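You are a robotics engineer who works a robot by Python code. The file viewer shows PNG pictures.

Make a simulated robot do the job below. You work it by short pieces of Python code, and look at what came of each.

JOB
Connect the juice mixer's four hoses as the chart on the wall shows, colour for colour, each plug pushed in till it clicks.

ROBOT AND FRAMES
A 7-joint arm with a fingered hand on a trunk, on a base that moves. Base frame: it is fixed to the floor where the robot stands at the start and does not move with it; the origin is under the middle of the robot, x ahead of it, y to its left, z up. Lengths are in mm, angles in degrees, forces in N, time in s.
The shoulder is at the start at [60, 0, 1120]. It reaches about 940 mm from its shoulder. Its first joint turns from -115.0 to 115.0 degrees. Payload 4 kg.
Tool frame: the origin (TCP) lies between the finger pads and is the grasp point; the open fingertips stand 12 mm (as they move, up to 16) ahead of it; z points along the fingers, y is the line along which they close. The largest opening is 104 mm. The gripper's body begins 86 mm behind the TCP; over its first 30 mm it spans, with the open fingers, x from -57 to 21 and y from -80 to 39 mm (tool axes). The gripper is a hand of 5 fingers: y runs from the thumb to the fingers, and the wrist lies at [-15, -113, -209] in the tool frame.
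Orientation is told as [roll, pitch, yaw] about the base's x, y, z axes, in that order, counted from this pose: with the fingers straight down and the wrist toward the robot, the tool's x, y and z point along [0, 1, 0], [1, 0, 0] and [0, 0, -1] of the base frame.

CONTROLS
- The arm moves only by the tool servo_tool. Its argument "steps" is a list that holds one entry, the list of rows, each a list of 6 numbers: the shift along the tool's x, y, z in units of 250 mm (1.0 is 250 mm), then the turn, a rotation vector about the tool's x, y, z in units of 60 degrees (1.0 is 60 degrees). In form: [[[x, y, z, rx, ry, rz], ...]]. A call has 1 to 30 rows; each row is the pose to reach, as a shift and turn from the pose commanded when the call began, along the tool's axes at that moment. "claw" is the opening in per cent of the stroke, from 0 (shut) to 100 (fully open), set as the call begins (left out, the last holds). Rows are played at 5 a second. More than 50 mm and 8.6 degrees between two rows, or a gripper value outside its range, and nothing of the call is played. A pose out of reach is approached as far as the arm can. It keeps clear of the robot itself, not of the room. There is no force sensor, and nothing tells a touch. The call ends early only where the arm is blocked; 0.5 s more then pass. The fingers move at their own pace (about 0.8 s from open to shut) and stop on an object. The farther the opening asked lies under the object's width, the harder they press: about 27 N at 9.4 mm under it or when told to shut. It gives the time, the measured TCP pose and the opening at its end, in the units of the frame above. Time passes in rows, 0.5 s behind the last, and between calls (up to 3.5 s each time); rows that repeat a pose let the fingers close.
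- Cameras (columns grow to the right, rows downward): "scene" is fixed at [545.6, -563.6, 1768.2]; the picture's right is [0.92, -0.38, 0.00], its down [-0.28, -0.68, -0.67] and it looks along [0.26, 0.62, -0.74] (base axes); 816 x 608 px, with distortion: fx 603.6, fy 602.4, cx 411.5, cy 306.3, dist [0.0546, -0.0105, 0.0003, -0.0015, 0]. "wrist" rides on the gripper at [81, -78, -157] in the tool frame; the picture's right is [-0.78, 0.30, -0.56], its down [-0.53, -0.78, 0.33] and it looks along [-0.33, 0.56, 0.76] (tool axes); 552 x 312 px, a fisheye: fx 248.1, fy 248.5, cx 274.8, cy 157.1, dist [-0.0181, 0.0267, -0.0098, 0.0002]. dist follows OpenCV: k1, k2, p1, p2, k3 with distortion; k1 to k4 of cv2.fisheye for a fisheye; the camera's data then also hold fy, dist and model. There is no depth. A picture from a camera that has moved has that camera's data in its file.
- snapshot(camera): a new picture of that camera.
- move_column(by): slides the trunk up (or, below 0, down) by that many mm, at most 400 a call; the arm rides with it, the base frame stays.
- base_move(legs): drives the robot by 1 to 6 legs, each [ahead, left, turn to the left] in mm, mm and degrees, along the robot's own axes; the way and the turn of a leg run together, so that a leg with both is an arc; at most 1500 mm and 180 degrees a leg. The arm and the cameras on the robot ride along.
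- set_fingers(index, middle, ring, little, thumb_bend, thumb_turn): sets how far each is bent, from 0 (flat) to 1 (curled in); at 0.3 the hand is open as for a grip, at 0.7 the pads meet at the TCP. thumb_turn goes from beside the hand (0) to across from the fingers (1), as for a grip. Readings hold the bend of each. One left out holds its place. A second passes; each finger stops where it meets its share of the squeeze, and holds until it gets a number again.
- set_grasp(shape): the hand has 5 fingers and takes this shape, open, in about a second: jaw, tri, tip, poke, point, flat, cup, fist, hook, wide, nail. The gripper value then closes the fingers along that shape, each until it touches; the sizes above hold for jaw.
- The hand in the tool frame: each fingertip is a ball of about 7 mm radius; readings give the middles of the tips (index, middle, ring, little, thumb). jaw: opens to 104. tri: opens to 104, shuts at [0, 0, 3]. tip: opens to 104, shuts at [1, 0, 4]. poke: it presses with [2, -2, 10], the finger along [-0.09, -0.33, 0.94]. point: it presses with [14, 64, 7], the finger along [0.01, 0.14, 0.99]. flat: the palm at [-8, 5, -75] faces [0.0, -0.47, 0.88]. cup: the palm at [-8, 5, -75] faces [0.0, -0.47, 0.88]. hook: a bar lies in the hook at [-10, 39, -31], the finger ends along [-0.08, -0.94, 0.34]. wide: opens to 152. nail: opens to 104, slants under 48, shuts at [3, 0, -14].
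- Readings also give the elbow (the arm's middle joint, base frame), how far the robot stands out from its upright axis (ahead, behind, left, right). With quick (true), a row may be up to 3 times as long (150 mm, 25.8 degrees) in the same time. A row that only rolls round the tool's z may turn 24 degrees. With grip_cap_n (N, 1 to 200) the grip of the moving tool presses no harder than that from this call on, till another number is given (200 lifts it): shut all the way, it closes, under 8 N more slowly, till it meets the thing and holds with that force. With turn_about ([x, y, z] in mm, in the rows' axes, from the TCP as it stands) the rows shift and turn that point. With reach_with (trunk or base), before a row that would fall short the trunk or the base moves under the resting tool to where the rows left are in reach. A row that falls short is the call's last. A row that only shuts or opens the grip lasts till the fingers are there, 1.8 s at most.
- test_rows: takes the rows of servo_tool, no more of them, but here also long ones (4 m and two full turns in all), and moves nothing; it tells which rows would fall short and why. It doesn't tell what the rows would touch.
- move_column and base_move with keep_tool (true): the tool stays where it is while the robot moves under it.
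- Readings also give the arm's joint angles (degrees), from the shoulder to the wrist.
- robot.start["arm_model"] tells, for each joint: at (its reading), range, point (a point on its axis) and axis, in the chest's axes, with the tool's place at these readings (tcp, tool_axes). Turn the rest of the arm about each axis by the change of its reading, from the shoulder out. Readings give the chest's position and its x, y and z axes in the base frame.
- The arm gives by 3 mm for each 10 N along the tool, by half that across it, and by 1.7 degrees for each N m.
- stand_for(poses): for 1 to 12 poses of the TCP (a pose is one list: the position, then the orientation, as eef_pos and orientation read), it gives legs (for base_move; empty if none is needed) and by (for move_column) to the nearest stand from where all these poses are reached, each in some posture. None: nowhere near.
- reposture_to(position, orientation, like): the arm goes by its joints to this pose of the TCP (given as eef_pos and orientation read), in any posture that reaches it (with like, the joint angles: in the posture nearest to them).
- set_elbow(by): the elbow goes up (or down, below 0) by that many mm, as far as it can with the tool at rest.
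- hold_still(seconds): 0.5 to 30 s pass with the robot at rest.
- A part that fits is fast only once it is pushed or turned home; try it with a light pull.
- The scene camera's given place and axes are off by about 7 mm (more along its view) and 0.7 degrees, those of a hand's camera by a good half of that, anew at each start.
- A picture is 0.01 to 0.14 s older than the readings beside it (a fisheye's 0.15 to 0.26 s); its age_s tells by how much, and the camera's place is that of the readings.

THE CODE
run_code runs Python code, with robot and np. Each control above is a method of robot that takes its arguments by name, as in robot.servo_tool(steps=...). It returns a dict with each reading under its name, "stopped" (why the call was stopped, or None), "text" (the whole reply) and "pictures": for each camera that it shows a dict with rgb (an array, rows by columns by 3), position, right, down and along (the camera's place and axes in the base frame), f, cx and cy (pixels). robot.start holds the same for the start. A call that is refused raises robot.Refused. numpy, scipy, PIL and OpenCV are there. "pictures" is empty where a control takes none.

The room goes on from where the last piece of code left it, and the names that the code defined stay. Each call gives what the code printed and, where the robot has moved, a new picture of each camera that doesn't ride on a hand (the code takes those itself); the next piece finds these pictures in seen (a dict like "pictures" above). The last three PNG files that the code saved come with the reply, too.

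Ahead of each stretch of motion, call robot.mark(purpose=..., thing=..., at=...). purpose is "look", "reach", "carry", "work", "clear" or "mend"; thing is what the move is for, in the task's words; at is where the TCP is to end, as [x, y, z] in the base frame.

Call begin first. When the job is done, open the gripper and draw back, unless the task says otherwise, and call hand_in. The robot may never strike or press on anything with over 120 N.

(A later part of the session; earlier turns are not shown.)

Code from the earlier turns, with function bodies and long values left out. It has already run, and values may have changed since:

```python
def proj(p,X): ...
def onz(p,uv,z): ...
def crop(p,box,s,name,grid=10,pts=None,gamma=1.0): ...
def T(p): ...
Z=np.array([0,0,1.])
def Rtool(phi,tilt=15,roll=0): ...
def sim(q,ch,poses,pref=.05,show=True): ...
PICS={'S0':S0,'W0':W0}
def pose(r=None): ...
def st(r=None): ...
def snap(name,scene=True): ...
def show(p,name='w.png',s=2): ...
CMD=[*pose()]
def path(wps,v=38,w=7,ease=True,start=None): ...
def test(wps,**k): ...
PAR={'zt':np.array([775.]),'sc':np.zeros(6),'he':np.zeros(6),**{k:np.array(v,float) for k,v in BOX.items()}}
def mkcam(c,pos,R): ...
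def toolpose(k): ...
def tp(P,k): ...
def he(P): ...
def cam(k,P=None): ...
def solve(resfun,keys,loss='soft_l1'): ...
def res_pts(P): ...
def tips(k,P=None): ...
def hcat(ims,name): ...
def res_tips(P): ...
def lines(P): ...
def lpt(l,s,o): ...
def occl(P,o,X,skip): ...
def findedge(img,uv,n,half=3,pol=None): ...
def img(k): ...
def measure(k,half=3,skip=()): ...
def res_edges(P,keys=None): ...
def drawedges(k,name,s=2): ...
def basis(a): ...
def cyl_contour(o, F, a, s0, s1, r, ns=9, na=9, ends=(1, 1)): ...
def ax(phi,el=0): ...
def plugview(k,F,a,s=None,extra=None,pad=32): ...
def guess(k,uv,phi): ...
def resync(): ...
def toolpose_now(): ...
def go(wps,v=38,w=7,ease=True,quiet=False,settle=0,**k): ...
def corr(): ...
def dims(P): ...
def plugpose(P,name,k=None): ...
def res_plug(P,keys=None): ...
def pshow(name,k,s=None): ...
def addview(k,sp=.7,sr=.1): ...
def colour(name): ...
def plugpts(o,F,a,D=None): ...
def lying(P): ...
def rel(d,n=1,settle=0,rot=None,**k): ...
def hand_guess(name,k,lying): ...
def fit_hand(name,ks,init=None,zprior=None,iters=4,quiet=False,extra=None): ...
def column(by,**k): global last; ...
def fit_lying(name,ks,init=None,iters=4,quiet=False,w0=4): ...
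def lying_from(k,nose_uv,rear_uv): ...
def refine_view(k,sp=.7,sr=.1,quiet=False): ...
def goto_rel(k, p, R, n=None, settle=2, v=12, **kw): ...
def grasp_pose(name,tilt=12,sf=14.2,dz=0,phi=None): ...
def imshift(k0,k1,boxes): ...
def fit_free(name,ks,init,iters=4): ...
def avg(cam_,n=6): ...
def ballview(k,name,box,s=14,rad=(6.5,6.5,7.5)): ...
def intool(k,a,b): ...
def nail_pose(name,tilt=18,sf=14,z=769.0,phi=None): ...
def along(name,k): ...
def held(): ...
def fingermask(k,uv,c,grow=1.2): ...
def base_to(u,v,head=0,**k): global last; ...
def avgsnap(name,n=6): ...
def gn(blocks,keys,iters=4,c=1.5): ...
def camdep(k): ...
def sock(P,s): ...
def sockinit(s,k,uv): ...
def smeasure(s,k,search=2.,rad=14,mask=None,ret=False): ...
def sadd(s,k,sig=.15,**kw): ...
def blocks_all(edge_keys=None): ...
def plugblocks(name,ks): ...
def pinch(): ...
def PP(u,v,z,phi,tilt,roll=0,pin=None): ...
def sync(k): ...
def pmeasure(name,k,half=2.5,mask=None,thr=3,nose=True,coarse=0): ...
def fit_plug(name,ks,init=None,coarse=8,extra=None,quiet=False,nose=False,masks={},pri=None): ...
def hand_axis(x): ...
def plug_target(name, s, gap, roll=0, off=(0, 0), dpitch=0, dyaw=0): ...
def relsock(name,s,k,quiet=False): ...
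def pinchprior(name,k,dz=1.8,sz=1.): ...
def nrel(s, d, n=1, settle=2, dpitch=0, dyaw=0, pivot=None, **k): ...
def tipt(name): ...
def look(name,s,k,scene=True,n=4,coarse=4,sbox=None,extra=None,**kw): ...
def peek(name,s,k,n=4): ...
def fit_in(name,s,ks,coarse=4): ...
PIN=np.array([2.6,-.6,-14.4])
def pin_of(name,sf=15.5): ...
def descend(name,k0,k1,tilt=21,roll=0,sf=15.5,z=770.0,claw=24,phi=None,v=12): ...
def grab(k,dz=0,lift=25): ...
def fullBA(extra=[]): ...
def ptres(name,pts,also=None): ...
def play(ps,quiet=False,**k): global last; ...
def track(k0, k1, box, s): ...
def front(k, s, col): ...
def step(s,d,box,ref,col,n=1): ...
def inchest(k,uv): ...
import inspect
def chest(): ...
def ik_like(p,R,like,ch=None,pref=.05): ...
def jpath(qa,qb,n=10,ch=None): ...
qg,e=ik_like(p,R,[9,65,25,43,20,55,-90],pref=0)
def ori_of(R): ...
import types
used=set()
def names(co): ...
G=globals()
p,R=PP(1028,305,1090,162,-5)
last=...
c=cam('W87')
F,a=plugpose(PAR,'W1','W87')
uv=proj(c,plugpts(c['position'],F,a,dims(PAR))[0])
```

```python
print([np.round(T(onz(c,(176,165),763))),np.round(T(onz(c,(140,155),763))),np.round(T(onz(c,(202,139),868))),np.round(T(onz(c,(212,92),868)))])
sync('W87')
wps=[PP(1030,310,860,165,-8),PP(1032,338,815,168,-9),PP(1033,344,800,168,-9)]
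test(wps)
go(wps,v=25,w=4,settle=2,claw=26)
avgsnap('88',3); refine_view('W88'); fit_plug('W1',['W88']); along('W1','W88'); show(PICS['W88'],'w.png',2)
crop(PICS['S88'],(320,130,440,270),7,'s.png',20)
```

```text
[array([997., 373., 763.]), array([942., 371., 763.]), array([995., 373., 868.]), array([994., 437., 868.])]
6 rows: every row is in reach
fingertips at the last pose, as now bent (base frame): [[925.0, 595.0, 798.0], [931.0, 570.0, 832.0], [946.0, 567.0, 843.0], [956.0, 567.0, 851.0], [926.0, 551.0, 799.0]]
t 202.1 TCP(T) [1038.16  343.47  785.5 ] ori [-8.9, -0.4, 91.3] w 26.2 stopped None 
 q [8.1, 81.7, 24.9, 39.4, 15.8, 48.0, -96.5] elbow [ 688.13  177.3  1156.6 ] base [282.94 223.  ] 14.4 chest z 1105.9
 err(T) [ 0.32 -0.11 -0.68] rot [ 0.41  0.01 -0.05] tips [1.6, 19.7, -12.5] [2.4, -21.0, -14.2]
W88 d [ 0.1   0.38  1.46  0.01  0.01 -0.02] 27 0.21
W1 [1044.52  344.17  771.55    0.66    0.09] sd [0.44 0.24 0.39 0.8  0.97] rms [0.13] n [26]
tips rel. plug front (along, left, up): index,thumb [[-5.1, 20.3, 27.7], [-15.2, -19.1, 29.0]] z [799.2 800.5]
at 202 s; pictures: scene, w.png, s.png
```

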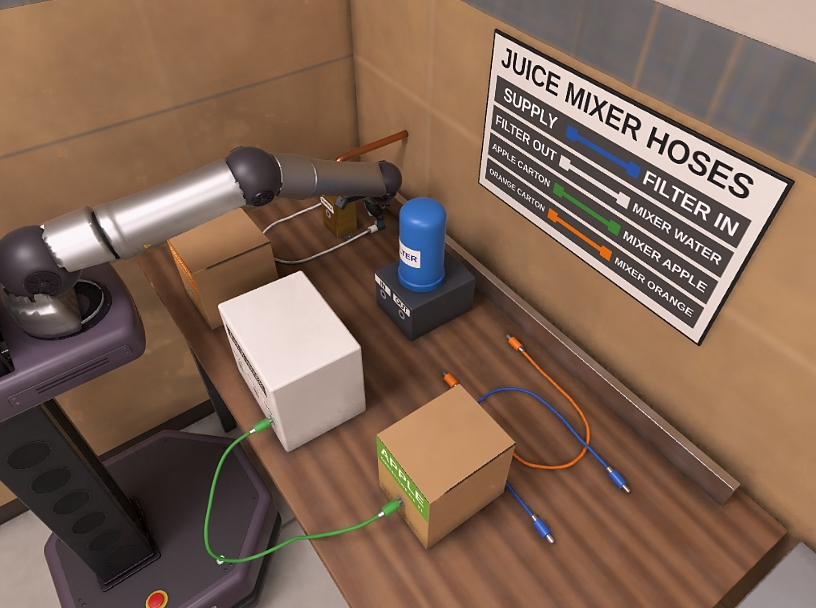

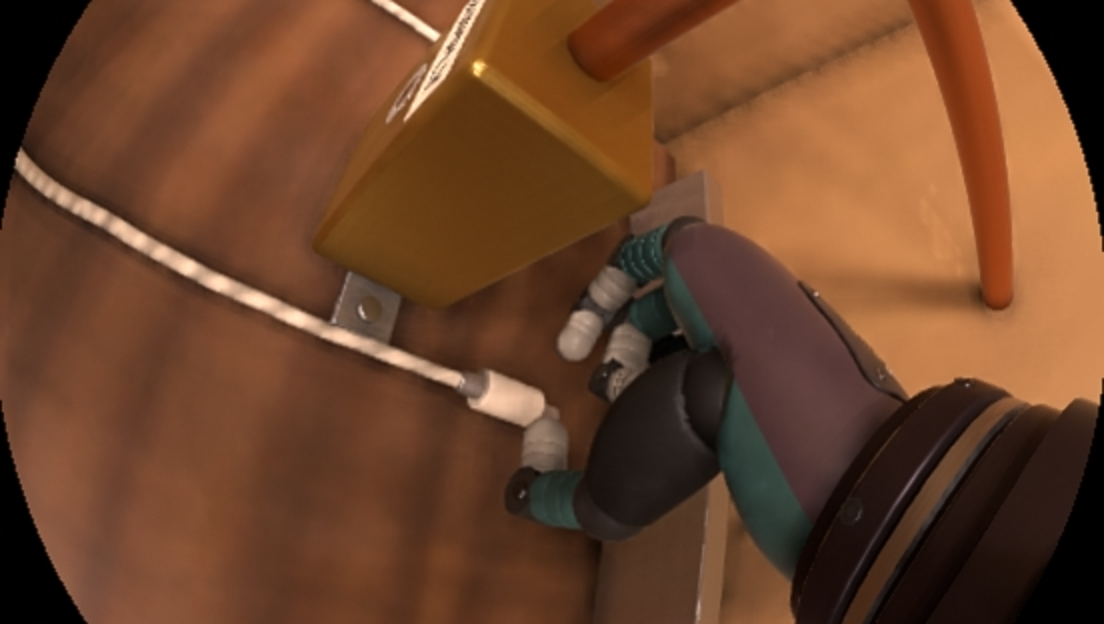

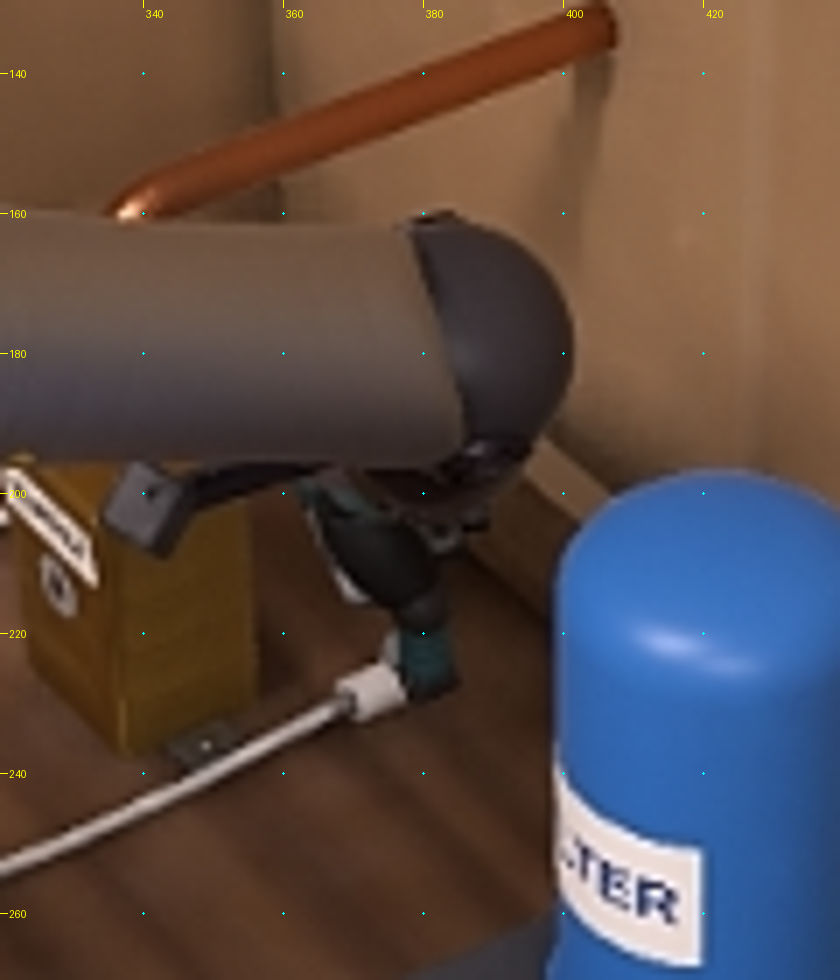

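```python
descend('W1','W88','89',tilt=-9,roll=0,sf=14,z=770.0,claw=26,phi=169)
```

```text
t 203.4 TCP(T) [1033.31  343.8   753.9 ] ori [-9.1, 0.2, 92.4] w 26.8 stopped None 
 q [7.9, 85.1, 25.1, 37.9, 15.3, 47.1, -98.8] elbow [ 689.73  181.44 1135.9 ] base [282.94 223.  ] 14.5 chest z 1106.0
 err(T) [-2.06  0.12 -2.28] rot [-0.22 -0.06  0.05] tips [1.9, 19.3, -13.7] [2.4, -21.0, -14.2]
W89 d [ 0.43 -0.23 -0.03 -0.01 -0.01  0.  ] 18 0.18
W1 [1043.21  342.95  771.6     0.33   -0.03] sd [0.44 0.24 0.38 0.78 0.95] rms [0.16] n [26]
tips rel. plug front (along, left, up): index,thumb [[-9.7, 20.2, -3.7], [-18.2, -19.2, -3.1]] z [767.9 768.5]
at 203 s; pictures: scene, a.png
```

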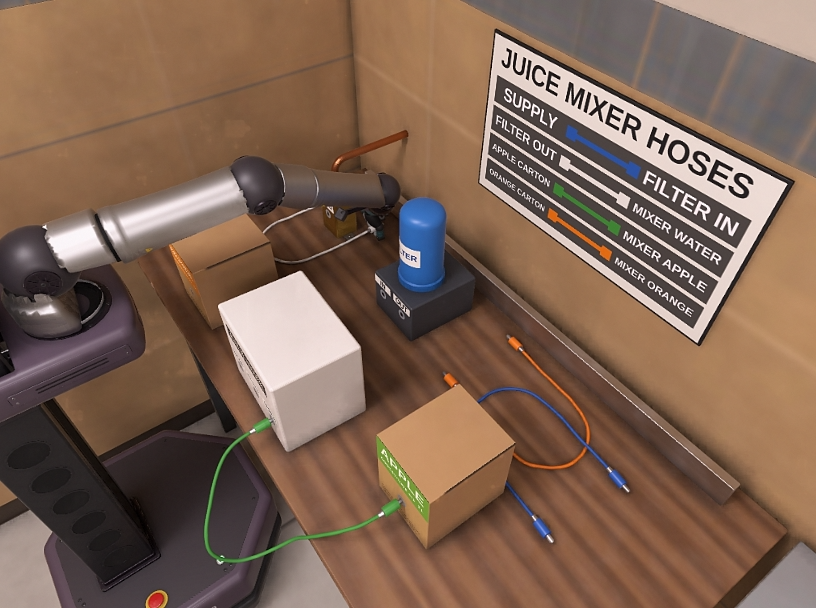

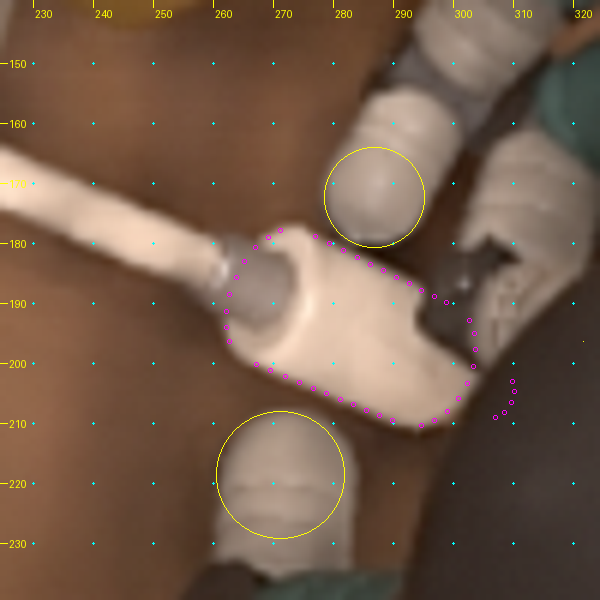

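```python
robot.mark(purpose='carry',thing='white hose plug (out from beside the supply)',at=[float(t) for t in PP(925,255,771,169,-9)[0]])
ok=grab('90',dz=1.5,lift=20); print(ok)
show(PICS['W90'],'w.png',2)
```

```text
t 206.3 TCP(T) [1033.26  343.19  774.7 ] ori [-9.1, 0.3, 92.4] w 9.9 stopped None 
 q [8.1, 82.5, 25.0, 39.6, 15.2, 47.7, -97.7] elbow [ 690.03  178.8  1153.5 ] base [282.94 223.  ] 14.5 chest z 1105.9
 err(T) [-2.1  -0.49 -2.98] rot [-0.31 -0.04  0.05] tips [2.8, 11.7, -13.7] [1.4, -13.4, -16.7]
width 14.4 9.9
True
at 206 s; pictures: scene, a.png, w.png
```

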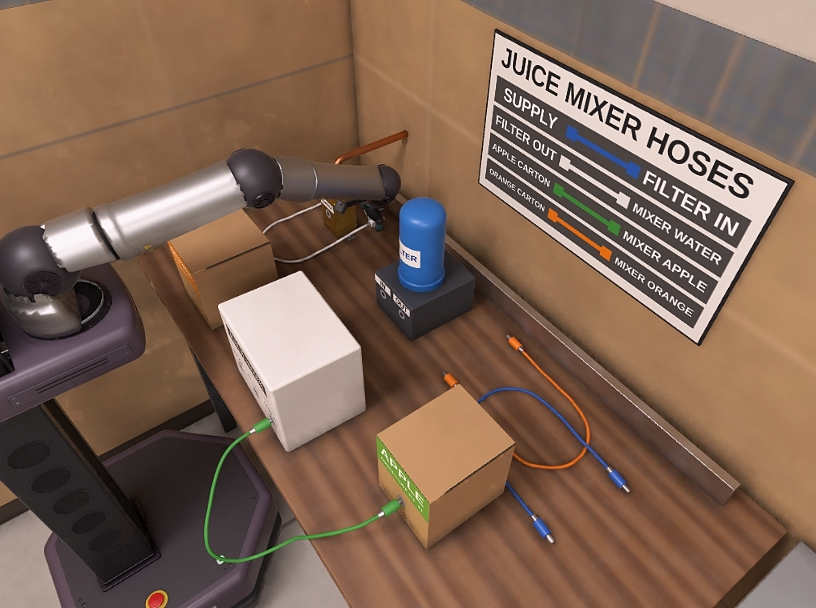

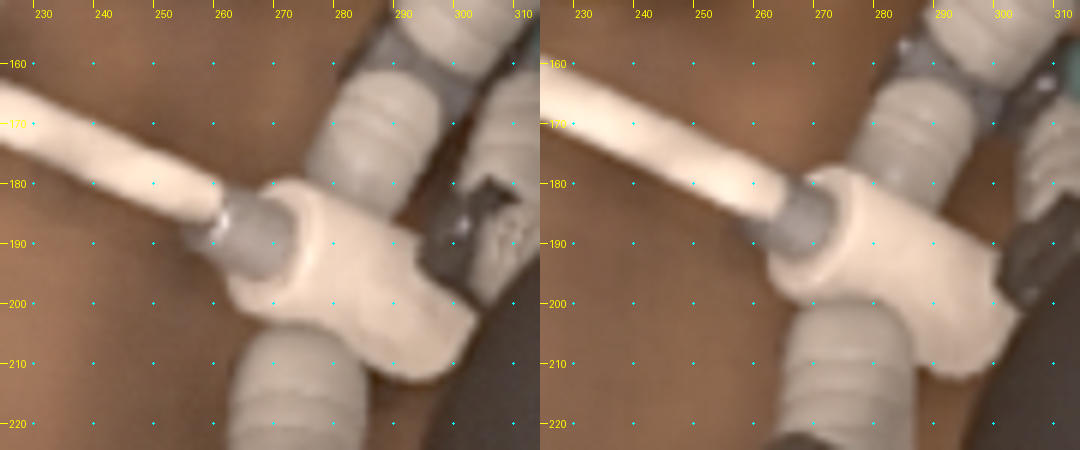

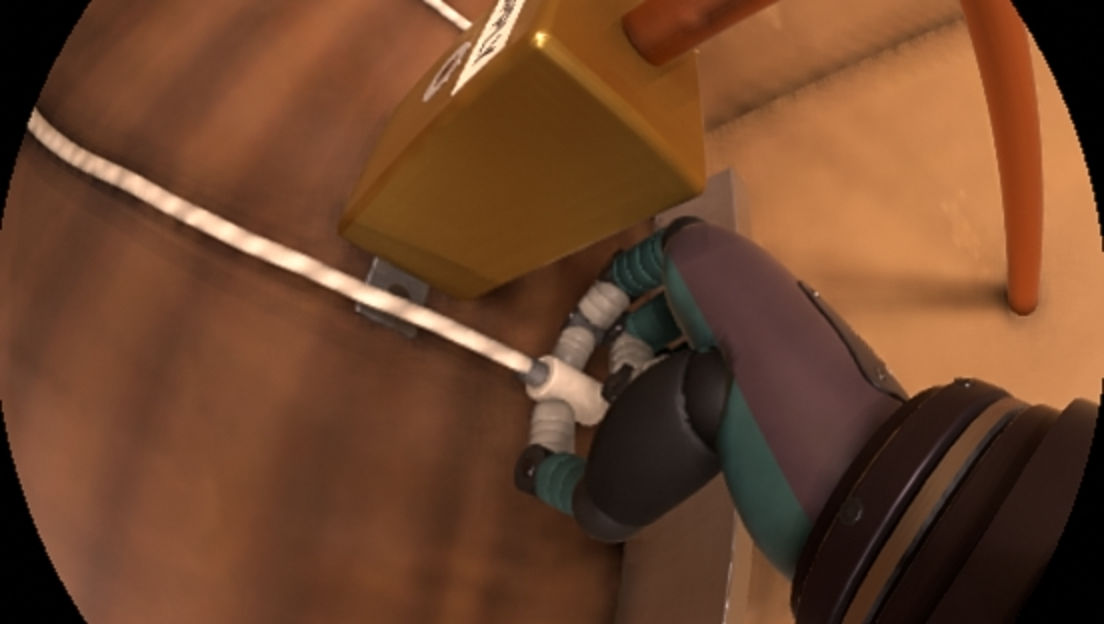

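```python
zc=T(CMD[0]+CMD[1]@PIN); print('cmd pinch',zc)
wps=[PP(1022,290,792,171,-9),PP(985,270,790,173,-9),PP(935,262,782,175,-9),PP(922,262,zc[2]-20+.5,175,-9)]
test(wps)
go(wps,v=24,w=4,settle=2)
avgsnap('91',3); show(PICS['W91'],'w.png',2); refine_view('W91'); print(tips('W91'))
```

```text
cmd pinch [1030.52  344.01  791.5 ]
6 rows: every row is in reach
fingertips at the last pose, as now bent (base frame): [[834.0, 479.0, 769.0], [840.0, 466.0, 815.0], [855.0, 465.0, 824.0], [866.0, 467.0, 832.0], [838.0, 455.0, 771.0]]
t 208.8 TCP(T) [925.17 261.44 756.3 ] ori [-8.8, 0.1, 98.5] w 9.6 stopped None 
 q [25.1, 73.4, 29.1, 69.7, 16.1, 39.4, -116.0] elbow [ 646.97   84.4  1206.8 ] base [282.94 223.  ] 14.4 chest z 1107.2
 err(T) [-1.69 -0.73 -1.88] rot [-0.08  0.21  0.15] tips [2.5, 11.8, -14.0] [2.4, -14.0, -16.2]
W91 d [ 0.73 -1.02 -0.    0.02  0.01 -0.02] 25 0.12
[[834.26 478.2  770.56]
 [840.55 465.85 816.59]
 [856.1  465.76 825.86]
 [866.34 466.59 832.21]
 [837.84 452.66 772.78]]
at 209 s; pictures: scene, w.png
```

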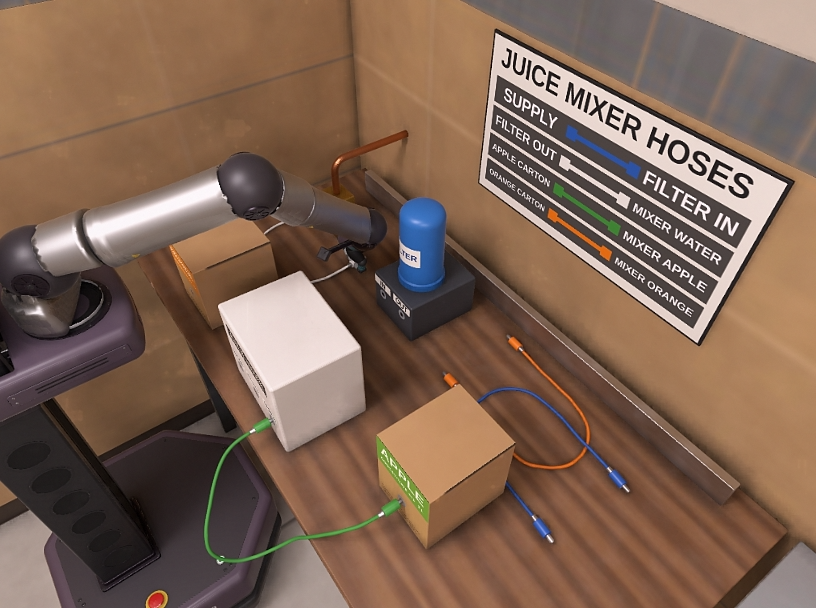

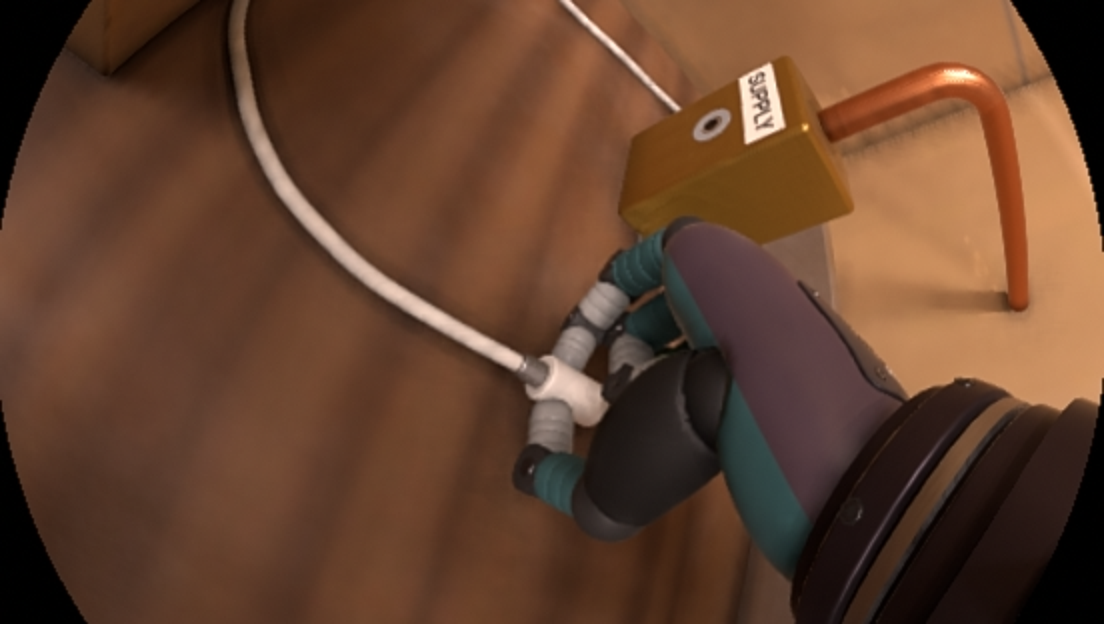

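```python
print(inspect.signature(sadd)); print(T(sock(PAR,'SUP')))
c=cam('W91'); print(proj(c,sock(PAR,'SUP')))
try: print(sadd('SUP','W91'))
except Exception as e: print('err',e)
qn=np.array(last['joint angles'])
pts=[('a',*PP(918,262,810,175,-9,0)),('b',*PP(900,262,860,155,-3,8)),('c',*PP(880,262,890,115,5,22)),('d',*PP(880,262,890,75,12,28)),('e',*PP(895,262,870,30,20,15)),('f',*PP(912,262,830,-5,21,0)),('g',*PP(922,262,770,-5,21,0))]
for pf in (0,.05): sim(qn,chest(),pts,pref=pf)
test([t[1:] for t in pts[:-1]])
```

```text
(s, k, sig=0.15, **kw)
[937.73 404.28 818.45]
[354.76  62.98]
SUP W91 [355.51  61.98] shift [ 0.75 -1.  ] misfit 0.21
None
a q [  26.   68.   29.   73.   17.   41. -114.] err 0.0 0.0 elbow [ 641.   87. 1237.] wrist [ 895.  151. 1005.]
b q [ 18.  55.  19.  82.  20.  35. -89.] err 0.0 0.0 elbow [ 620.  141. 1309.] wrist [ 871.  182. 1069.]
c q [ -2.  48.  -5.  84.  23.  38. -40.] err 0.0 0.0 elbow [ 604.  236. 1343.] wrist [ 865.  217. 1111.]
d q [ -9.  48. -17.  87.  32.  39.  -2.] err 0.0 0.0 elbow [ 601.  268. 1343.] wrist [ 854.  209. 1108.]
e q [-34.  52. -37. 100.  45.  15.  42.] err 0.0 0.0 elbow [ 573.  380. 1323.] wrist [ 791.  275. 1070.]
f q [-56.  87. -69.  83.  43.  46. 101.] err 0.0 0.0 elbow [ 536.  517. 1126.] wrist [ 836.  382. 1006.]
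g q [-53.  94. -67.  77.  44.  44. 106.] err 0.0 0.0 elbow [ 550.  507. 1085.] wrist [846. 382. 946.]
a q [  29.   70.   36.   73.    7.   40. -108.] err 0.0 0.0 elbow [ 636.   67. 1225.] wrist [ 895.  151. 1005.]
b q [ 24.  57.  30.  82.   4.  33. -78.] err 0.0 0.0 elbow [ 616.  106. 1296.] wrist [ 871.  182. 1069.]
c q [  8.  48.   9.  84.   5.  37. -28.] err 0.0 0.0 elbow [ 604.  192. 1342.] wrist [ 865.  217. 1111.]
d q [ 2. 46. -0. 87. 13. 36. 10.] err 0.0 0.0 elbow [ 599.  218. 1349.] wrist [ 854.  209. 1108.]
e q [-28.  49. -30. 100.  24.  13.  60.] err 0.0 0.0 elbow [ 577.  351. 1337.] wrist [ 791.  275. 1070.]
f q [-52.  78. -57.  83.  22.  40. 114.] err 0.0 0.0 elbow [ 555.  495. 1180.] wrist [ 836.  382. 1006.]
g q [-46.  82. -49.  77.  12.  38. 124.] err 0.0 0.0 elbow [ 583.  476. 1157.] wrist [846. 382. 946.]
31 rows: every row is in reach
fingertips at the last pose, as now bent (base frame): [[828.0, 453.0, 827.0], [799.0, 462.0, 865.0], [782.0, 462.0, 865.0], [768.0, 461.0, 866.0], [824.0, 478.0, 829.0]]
at 209 s; pictures: scene
```

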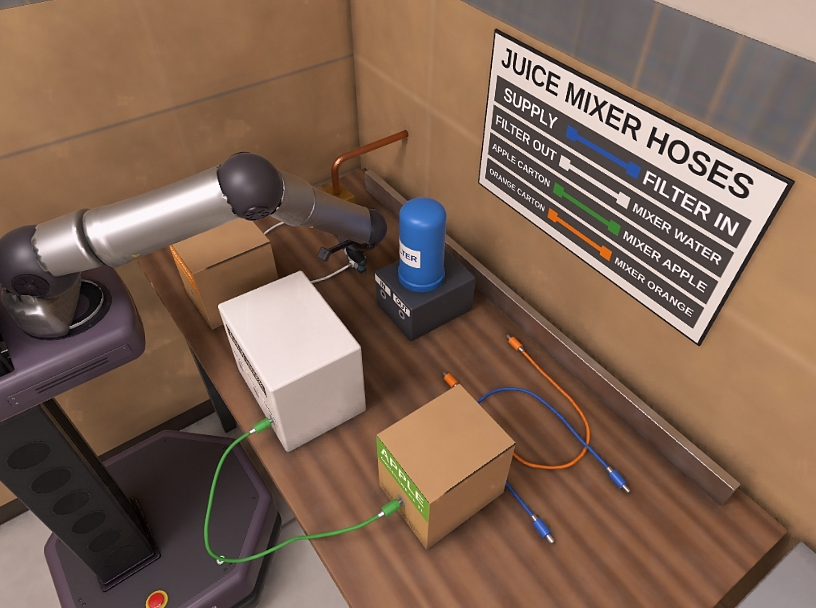

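```python
pts=[('a',*PP(918,262,810,175,-9,0)),('b',*PP(900,262,860,155,-3,-8)),('c',*PP(890,262,900,115,5,-20)),('d',*PP(895,262,900,75,12,-22)),('e',*PP(900,262,880,30,20,-10)),('f',*PP(912,262,830,-5,21,0)),('g',*PP(922,262,770,-5,21,0))]
hang=[('l1',*PP(900,280,830,-5,25,0)),('l2',*PP(830,330,1000,0,45,0)),('l3',*PP(800,380,1250,0,65,0)),('l4',*PP(850,330,1420,0,65,0)),('l5',*PP(980,240,1420,0,65,0))]
for pf in (0,.05): sim(qn,chest(),pts+hang,pref=pf)
test([t[1:] for t in pts[:-1]])
```

```text
a q [  26.   68.   29.   73.   17.   41. -114.] err 0.0 0.0 elbow [ 641.   87. 1237.] wrist [ 895.  151. 1005.]
b q [  34.   61.   35.   85.   28.   32. -106.] err 0.0 0.0 elbow [ 603.   56. 1276.] wrist [ 848.  133. 1038.]
c q [  59.   76.   67.  108.   40.  -15. -109.] err 0.0 0.0 elbow [ 525.  -64. 1194.] wrist [ 749.  158. 1042.]
d q [ 55.  96.  80. 115.  20. -66. -83.] err 0.0 0.0 elbow [ 552.  -57. 1073.] wrist [ 711.  251. 1031.]
e q [  37.  105.   90.  103.   25. -104.  -57.] err 0.0 0.0 elbow [ 617.   23. 1014.] wrist [ 757.  343. 1035.]
f q [  25.  109.   95.   83.   35. -115.  -29.] err 1.1 1.6 elbow [648.  87. 994.] wrist [ 836.  382. 1006.]
g q [  24.  113.   91.   77.   32. -109.  -28.] err 0.0 0.0 elbow [643.  98. 971.] wrist [846. 382. 946.]
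l1 q [  25.  108.   91.   86.   36. -115.  -22.] err 0.7 0.8 elbow [ 651.   90. 1001.] wrist [812. 401. 999.]
l2 q [  22.   74.   82.  110.   61. -115.    8.] err 0.2 1.0 elbow [ 659.  103. 1205.] wrist [ 680.  443. 1125.]
l3 q [  19.   41.   91.  103.   76. -115.    5.] err 0.2 0.2 elbow [ 563.  151. 1372.] wrist [ 616.  493. 1316.]
l4 q [  28.   33.   98.   78.   73. -107.  -25.] err 0.0 0.0 elbow [ 516.  138. 1401.] wrist [ 666.  443. 1486.]
l5 q [ 26.  42.  89.  61.  65. -91. -37.] err 0.0 0.0 elbow [ 560.  124. 1365.] wrist [ 796.  353. 1486.]
a q [  29.   70.   36.   73.    7.   40. -108.] err 0.0 0.0 elbow [ 636.   67. 1225.] wrist [ 895.  151. 1005.]
b q [ 40.  66.  45.  85.  10.  29. -94.] err 0.0 0.0 elbow [ 594.   23. 1252.] wrist [ 848.  133. 1038.]
c q [ 54.  66.  58. 108.   4. -11. -64.] err 0.0 0.0 elbow [ 539.  -33. 1247.] wrist [ 749.  158. 1042.]
d q [ 25.  51.  34. 115.  20. -46. -23.] err 0.0 0.0 elbow [ 592.  112. 1329.] wrist [ 711.  251. 1031.]
e q [ -3.  49.  16. 103.  77. -49. -15.] err 0.0 0.0 elbow [ 611.  240. 1336.] wrist [ 757.  343. 1035.]
f q [ -5.  61.  18.  83. 108. -62. -12.] err 0.0 0.0 elbow [ 651.  257. 1275.] wrist [ 836.  382. 1006.]
g q [ -6.  70.  17.  77. 105. -60. -10.] err 0.0 0.0 elbow [ 673.  261. 1225.] wrist [846. 382. 946.]
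l1 q [ -8.  61.  18.  86. 104. -62.  -4.] err 0.0 0.0 elbow [ 648.  269. 1279.] wrist [812. 401. 999.]
l2 q [-17.  33.  18. 110.  99. -66.  16.] err 0.0 0.0 elbow [ 530.  284. 1399.] wrist [ 680.  443. 1125.]
l3 q [-21.  11.  26. 103. 103. -82.   6.] err 0.0 0.0 elbow [ 406.  248. 1451.] wrist [ 616.  493. 1316.]
l4 q [-13.   7.  24.  78. 108. -79. -25.] err 0.0 0.0 elbow [ 387.  234. 1455.] wrist [ 666.  443. 1486.]
l5 q [ -2.  21.  21.  61. 109. -66. -35.] err 0.0 0.0 elbow [ 473.  229. 1433.] wrist [ 796.  353. 1486.]
29 rows: every row is in reach
fingertips at the last pose, as now bent (base frame): [[828.0, 453.0, 827.0], [799.0, 462.0, 865.0], [782.0, 462.0, 865.0], [768.0, 461.0, 866.0], [824.0, 478.0, 829.0]]
at 209 s; pictures: scene
```

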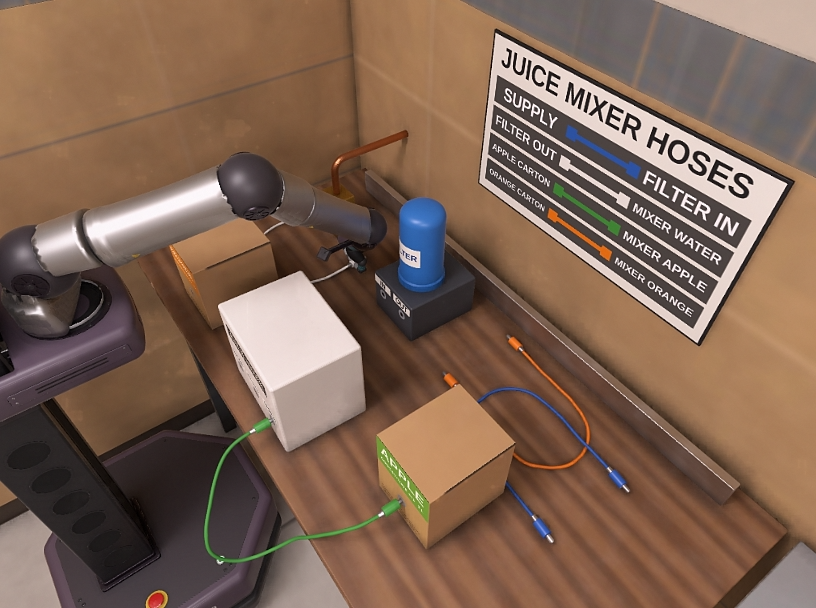

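```python
pa=PP(905,262,880,160,-4,0); pb=PP(905,262,890,-3,21,0)
qa=sim(qn,chest(),[('a',*pa)],pref=.02)
qb,e=ik_like(*pb,[-12,55,0,88,97,-48,-5],pref=0); print(np.round(qb),e)
jpath(qa,qb)
```

```text
a q [ 28.  57.  31.  82.  17.  37. -96.] err 0.0 0.0 elbow [ 607.   89. 1297.] wrist [ 870.  155. 1076.]
[-11.  51.   9.  88. 117. -58. -19.] 4.934528798687213e-14
0.0 tcp [909. 261. 866.] wrist [ 870.  155. 1076.] elbow [ 607.   89. 1297.] cam [ 796.  219. 1017.] fing [927. 324. 916.]
0.1 tcp [936. 289. 871.] wrist [ 870.  180. 1073.] elbow [ 614.  108. 1300.] cam [ 816.  266. 1021.] fing [971. 340. 926.]
0.2 tcp [962. 308. 877.] wrist [ 869.  204. 1070.] elbow [ 619.  127. 1303.] cam [ 840.  306. 1027.] fing [1009.  343.  934.]
0.3 tcp [983. 319. 881.] wrist [ 867.  228. 1068.] elbow [ 623.  146. 1306.] cam [ 867.  338. 1034.] fing [1038.  334.  939.]
0.4 tcp [998. 322. 883.] wrist [ 864.  251. 1067.] elbow [ 626.  166. 1309.] cam [ 893.  359. 1041.] fing [1056.  317.  940.]
0.5 tcp [1006.  318.  883.] wrist [ 859.  274. 1065.] elbow [ 627.  185. 1312.] cam [ 918.  371. 1046.] fing [1061.  292.  938.]
0.6 tcp [1006.  309.  881.] wrist [ 854.  296. 1065.] elbow [ 627.  204. 1315.] cam [ 938.  374. 1050.] fing [1052.  266.  933.]
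0.7 tcp [996. 297. 879.] wrist [ 848.  318. 1064.] elbow [ 626.  223. 1318.] cam [ 950.  370. 1052.] fing [1029.  239.  928.]
0.8 tcp [977. 283. 876.] wrist [ 841.  339. 1064.] elbow [ 623.  242. 1320.] cam [ 953.  360. 1052.] fing [992. 218. 923.]
0.9 tcp [947. 271. 875.] wrist [ 833.  359. 1065.] elbow [ 619.  261. 1323.] cam [ 947.  349. 1051.] fing [943. 203. 921.]
1.0 tcp [908. 261. 876.] wrist [ 825.  379. 1066.] elbow [ 614.  279. 1326.] cam [ 931.  338. 1051.] fing [886. 197. 922.]
at 209 s; pictures: none, as the robot has not moved
```

```python
robot.mark(purpose='reach',thing='white hose plug (nose-forward grip)',at=[float(t) for t in PP(922,262,770,-3,21)[0]])
pa=PP(860,245,930,150,0,0); pb=PP(865,250,930,-3,21,0)
p,R=CMD
ps=[(p,R),(p,R),(p+Z*6,R)]; ps+=path([(p+Z*35,R),PP(895,255,870,165,-5),pa],v=32,w=6,start=ps[-1])
play(ps,claw=28)
qa=np.array(last['joint angles']); qb,e=ik_like(*pb,[-12,45,0,95,97,-48,-5],pref=0); print(np.round(qb),e); jpath(qa,qb)
avgsnap('92',2); show(PICS['W92'],'w.png',2)
```

```text
t 212.1 TCP(T) [861.56 242.42 913.1 ] ori [-0.3, 0.2, 73.3] w 30.6 stopped None 
 q [31.0, 44.2, 27.7, 93.8, 27.7, 35.8, -93.0] elbow [ 554.99  101.29 1355.3 ] base [282.94 223.  ] 14.5 chest z 1104.6
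 err(T) [-1.  -1.8 -2.5] rot [-0.32 -0.16 -0.05] tips [1.3, 22.1, -14.6] [1.8, -22.9, -15.8]
[-11.  41.   9.  97. 119. -57. -20.] 2.604476077557621e-13
0.0 tcp [861. 242. 914.] wrist [ 816.  137. 1123.] elbow [ 557.  100. 1355.] cam [ 751.  216. 1070.] fing [893. 299. 963.]
0.1 tcp [891. 265. 918.] wrist [ 818.  162. 1120.] elbow [ 565.  116. 1357.] cam [ 776.  257. 1073.] fing [936. 308. 971.]
0.2 tcp [918. 281. 922.] wrist [ 819.  186. 1117.] elbow [ 571.  133. 1358.] cam [ 804.  292. 1077.] fing [972. 307. 978.]
0.3 tcp [939. 290. 925.] wrist [ 819.  210. 1115.] elbow [ 575.  150. 1359.] cam [ 832.  319. 1083.] fing [998. 297. 982.]
0.4 tcp [955. 292. 927.] wrist [ 818.  233. 1113.] elbow [ 579.  167. 1360.] cam [ 859.  338. 1088.] fing [1013.  279.  982.]
0.5 tcp [962. 290. 926.] wrist [ 815.  257. 1111.] elbow [ 581.  185. 1361.] cam [ 882.  348. 1092.] fing [1016.  258.  980.]
0.6 tcp [962. 283. 925.] wrist [ 811.  280. 1109.] elbow [ 582.  202. 1362.] cam [ 900.  351. 1094.] fing [1005.  235.  976.]
0.7 tcp [952. 274. 922.] wrist [ 806.  302. 1108.] elbow [ 582.  219. 1363.] cam [ 911.  348. 1095.] fing [981. 214. 970.]
0.8 tcp [933. 264. 918.] wrist [ 800.  324. 1107.] elbow [ 580.  237. 1364.] cam [ 913.  342. 1094.] fing [945. 198. 965.]
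0.9 tcp [904. 255. 916.] wrist [ 793.  346. 1106.] elbow [ 577.  254. 1366.] cam [ 906.  333. 1093.] fing [900. 187. 962.]
1.0 tcp [868. 249. 916.] wrist [ 785.  367. 1106.] elbow [ 573.  270. 1367.] cam [ 891.  326. 1091.] fing [846. 185. 962.]
at 212 s; pictures: scene, w.png
```

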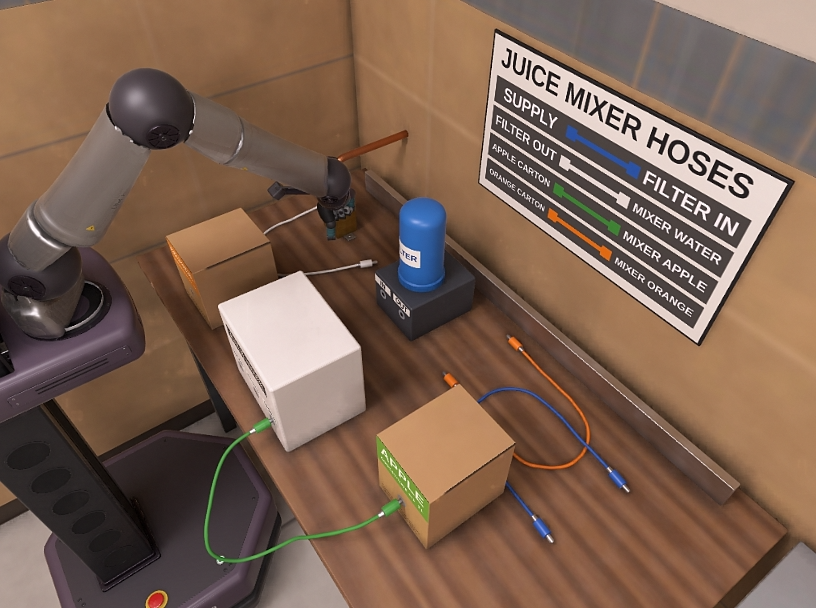

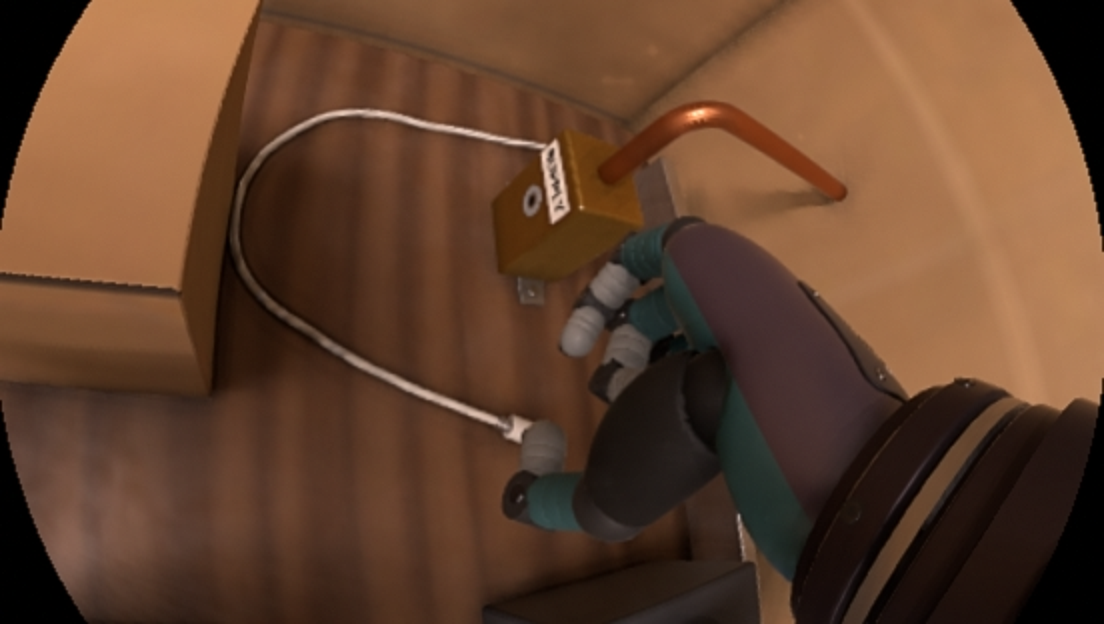

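```python
crop(PICS['S92'],(340,245,400,285),14,'a.png',10)
ini=lying_from('S92',(376.5,262),(360.5,264.8)); print(ini)
fit_plug('W1',['S92'],init=ini,coarse=3)
refine_view('W92'); print(np.round(T(onz(cam('W92'),(254,213),771))),np.round(T(onz(cam('W92'),(200,191),767))))
```

```text
[np.float64(952.3185486836729), np.float64(235.01593073365282), np.float64(771.247876170311), np.float64(-20.62034820227281), 0]
W1 [953.97 237.08 771.44 -22.    -0.02] sd [0.54 0.78 0.4  2.83 0.97] rms [0.17] n [30]
W92 d [-0.4   1.35 -0.36  0.01  0.    0.19] 20 0.24
[927. 250. 771.] [852. 281. 767.]
at 212 s; pictures: a.png
```

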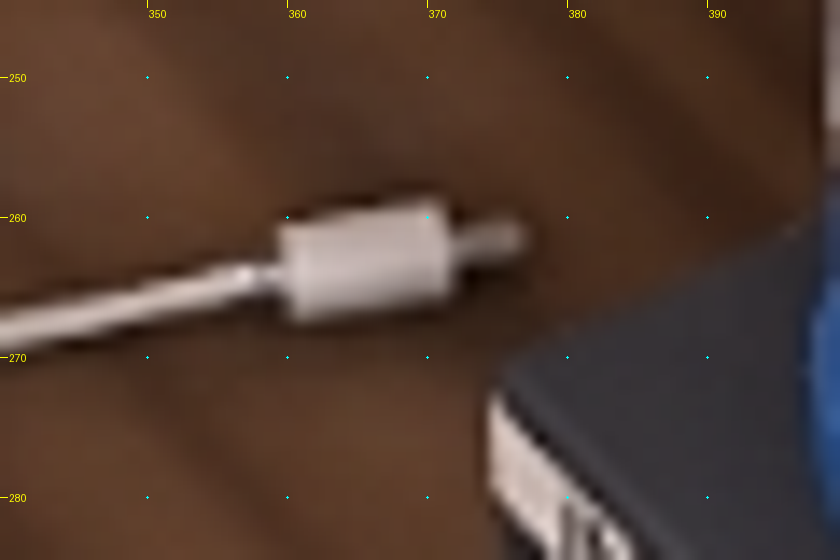

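```python
pb=PP(875,245,920,-12,21,0)
qb,e=ik_like(*pb,[-12,45,0,95,110,-52,-10],pref=0); print(np.round(qb),e)
last=robot.reposture_to(position=[float(t) for t in pb[0]],orientation=[float(t) for t in ori_of(pb[1])],like=[float(t) for t in qb]); st(); resync()
if last['stopped'] is None and np.linalg.norm(pose()[0]-pb[0])<10:
    cpin=pin_of('W1',15.5); print(cpin)
    wps=[PP(915,243,850,-14,21),PP(cpin[0]-3,cpin[1],805,-15,21)]
    test(wps); go(wps,v=28,w=5,settle=2,claw=26)
    avgsnap('93',3); refine_view('W93'); fit_plug('W1',['W93']); along('W1','W93'); show(PICS['W93'],'w.png',2)
```

```text
[-12.  46.   6.  91. 125. -62. -18.] 3.957622884980133e-13
t 215.3 TCP(T) [876.91 244.74 906.9 ] ori [20.8, 0.0, -88.7] w 30.6 stopped None 
 q [-11.6, 45.8, 7.6, 90.8, 124.8, -62.9, -17.7] elbow [ 588.06  276.18 1350.9 ] base [282.94 223.  ] 14.5 chest z 1105.3
[939.6  242.89 771.44]
5 rows: every row is in reach
fingertips at the last pose, as now bent (base frame): [[855.0, 429.0, 803.0], [834.0, 456.0, 830.0], [816.0, 459.0, 832.0], [802.0, 462.0, 834.0], [856.0, 474.0, 804.0]]
t 217.2 TCP(T) [938.82 241.04 788.4 ] ori [21.2, -0.1, -91.3] w 26.5 stopped None 
 q [-11.5, 67.4, 5.4, 70.9, 123.9, -61.2, -16.2] elbow [ 660.57  291.14 1241.3 ] base [282.94 223.  ] 14.5 chest z 1105.1
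 err(T) [-0.26 -0.56 -2.22] rot [-0.15 -0.17  0.35] tips [1.5, 21.3, -13.1] [2.1, -21.2, -15.0]
W93 d [-0.64  2.31  2.96 -0.02  0.02  0.04] 62 0.29
W1 [955.95 242.34 771.58 -20.44  -0.16] sd [0.24 0.25 0.4  0.98 0.99] rms [0.32] n [21]
tips rel. plug front (along, left, up): index,thumb [[-17.2, -26.6, 32.4], [-21.6, 15.6, 34.4]] z [804.1 806. ]
at 217 s; pictures: scene, w.png
```

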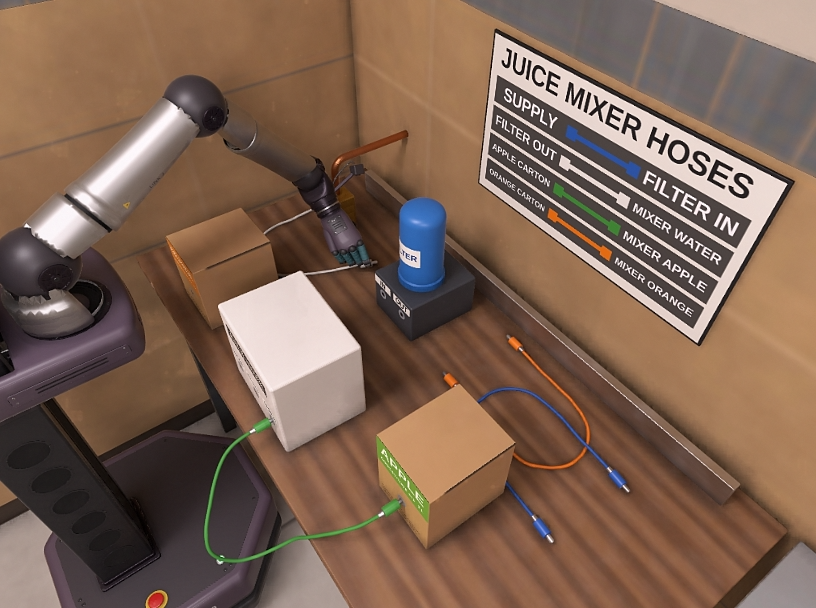

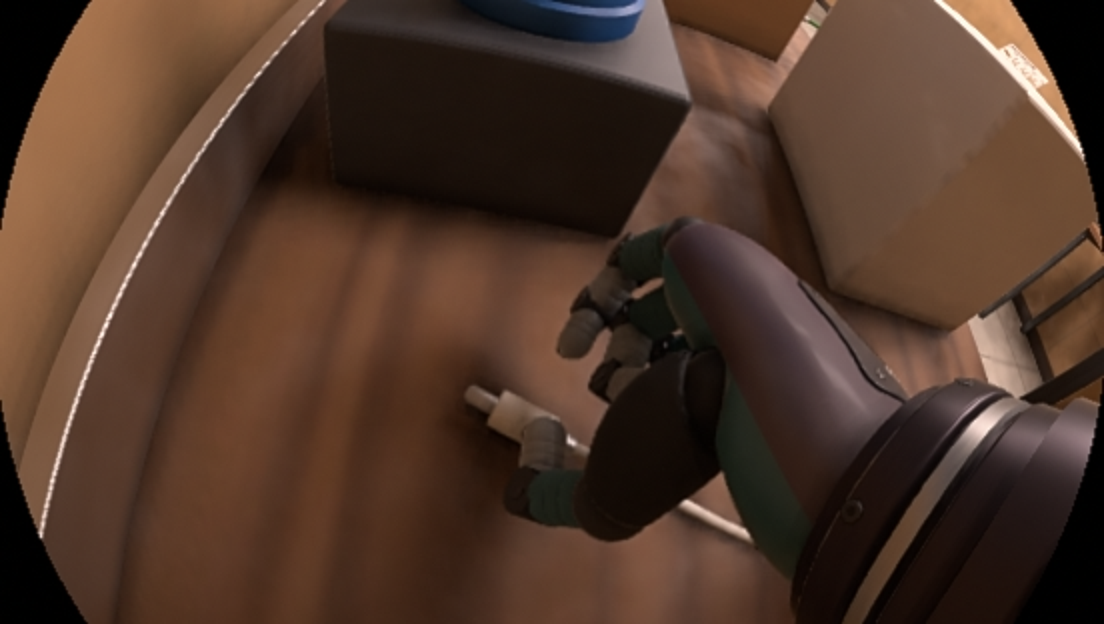

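```python
c=cam('W93'); F,a=plugpose(PAR,'W1','W93'); uv=proj(c,plugpts(c['position'],F,a,dims(PAR))[0])
crop(c,(222,180,302,240),9,'b.png',10,uv,gamma=.7)
descend('W1','W93','94',tilt=21,roll=0,sf=15.5,z=771.0,claw=26,phi=-17)
```

```text
t 218.7 TCP(T) [945.14 244.27 753.8 ] ori [20.9, -0.2, -93.6] w 26.5 stopped None 
 q [-11.9, 73.6, 5.7, 64.7, 124.4, -62.7, -14.9] elbow [ 669.79  297.07 1205.7 ] base [282.94 223.  ] 14.5 chest z 1105.2
 err(T) [ 1.28 -2.11 -2.82] rot [-0.16  0.15  0.05] tips [1.5, 21.3, -13.1] [2.1, -21.2, -15.0]
W94 d [-0.38  1.75  0.   -0.01 -0.    0.18] 44 0.38
W1 [958.46 243.21 771.94 -22.64  -0.71] sd [0.21 0.25 0.43 0.85 1.  ] rms [0.3] n [27]
tips rel. plug front (along, left, up): index,thumb [[-14.6, -23.5, -5.1], [-19.0, 18.8, -3.4]] z [767.  768.8]
at 219 s; pictures: scene, b.png, a.png
```

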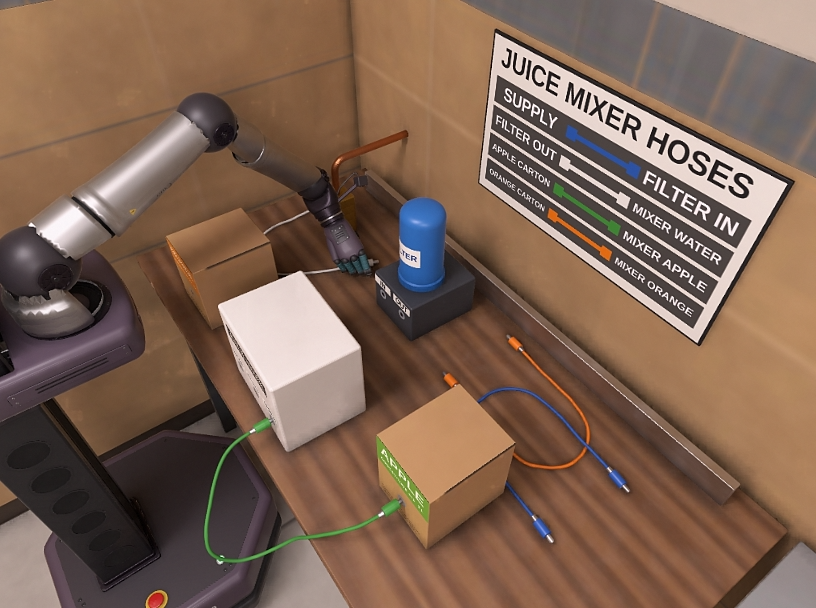

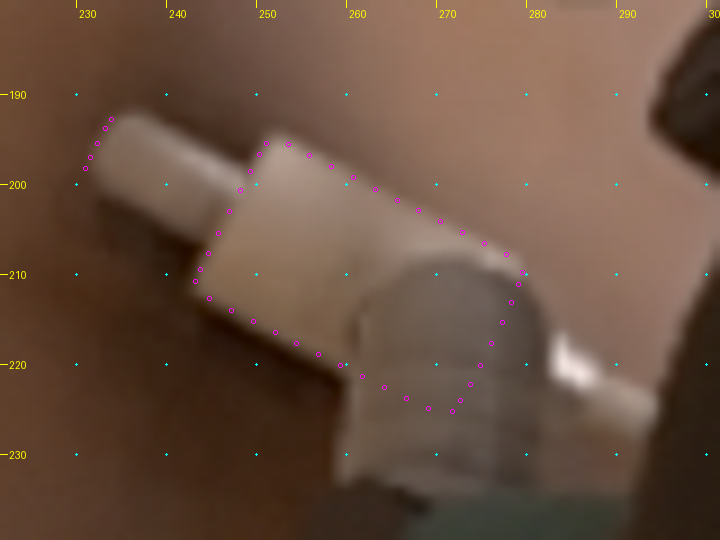

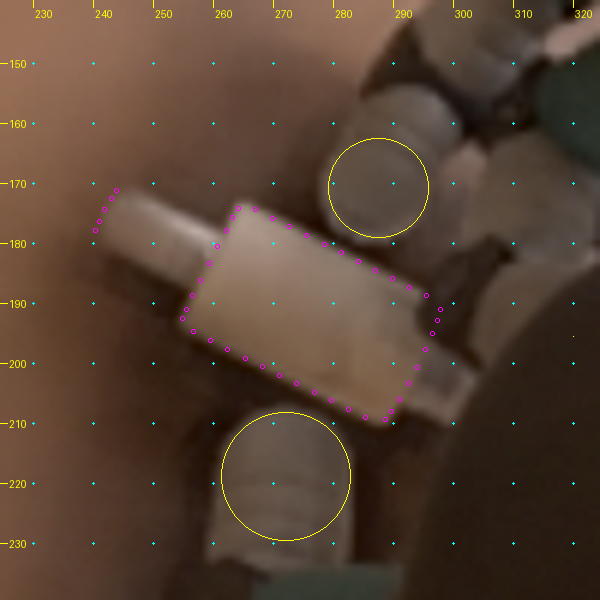

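```python
def grab2(k,d,lift=25):
    rel(d,1,settle=2,claw=0,grip_cap_n=7,quiet=True); w1=last['gripper_width']; snap(k+'a',scene=False)
    if not held(): print('missed',w1); return False
    ps=[(CMD[0]+Z*t,CMD[1]) for t in (0,0,3,8,lift*.65,lift,lift)]
    play(ps,claw=0,grip_cap_n=200); avgsnap(k,3); print('width',w1,last['gripper_width'])
    bx=(225,150,315,225); hcat([crop(PICS['W'+q],bx,6,None,10,gamma=.6) for q in [k+'a',k]],'a.png'); return held()
robot.mark(purpose='carry',thing='white hose',at=[float(t) for t in PP(980,240,1420,0,65)[0]])
ok=grab2('95',[1.8,1.6,1.3],lift=25); print(ok)
if ok:
    fit_plug('hW1',['W95'],init=[15.5,-1.7,-9,0,18],extra=pinchprior('hW1','W95')) if False else None
```

```text
t 221.7 TCP(T) [945.89 246.56 780.3 ] ori [20.9, -0.2, -93.6] w 8.7 stopped None 
 q [-11.5, 70.2, 6.6, 66.3, 124.7, -64.2, -16.1] elbow [ 664.65  291.   1224.8 ] base [282.94 223.  ] 14.5 chest z 1105.1
 err(T) [ 0.23 -1.43 -2.62] rot [-0.16  0.15  0.05] tips [2.4, 10.6, -12.4] [3.0, -14.1, -14.8]
width 13.2 8.7
True
at 222 s; pictures: scene, a.png
```

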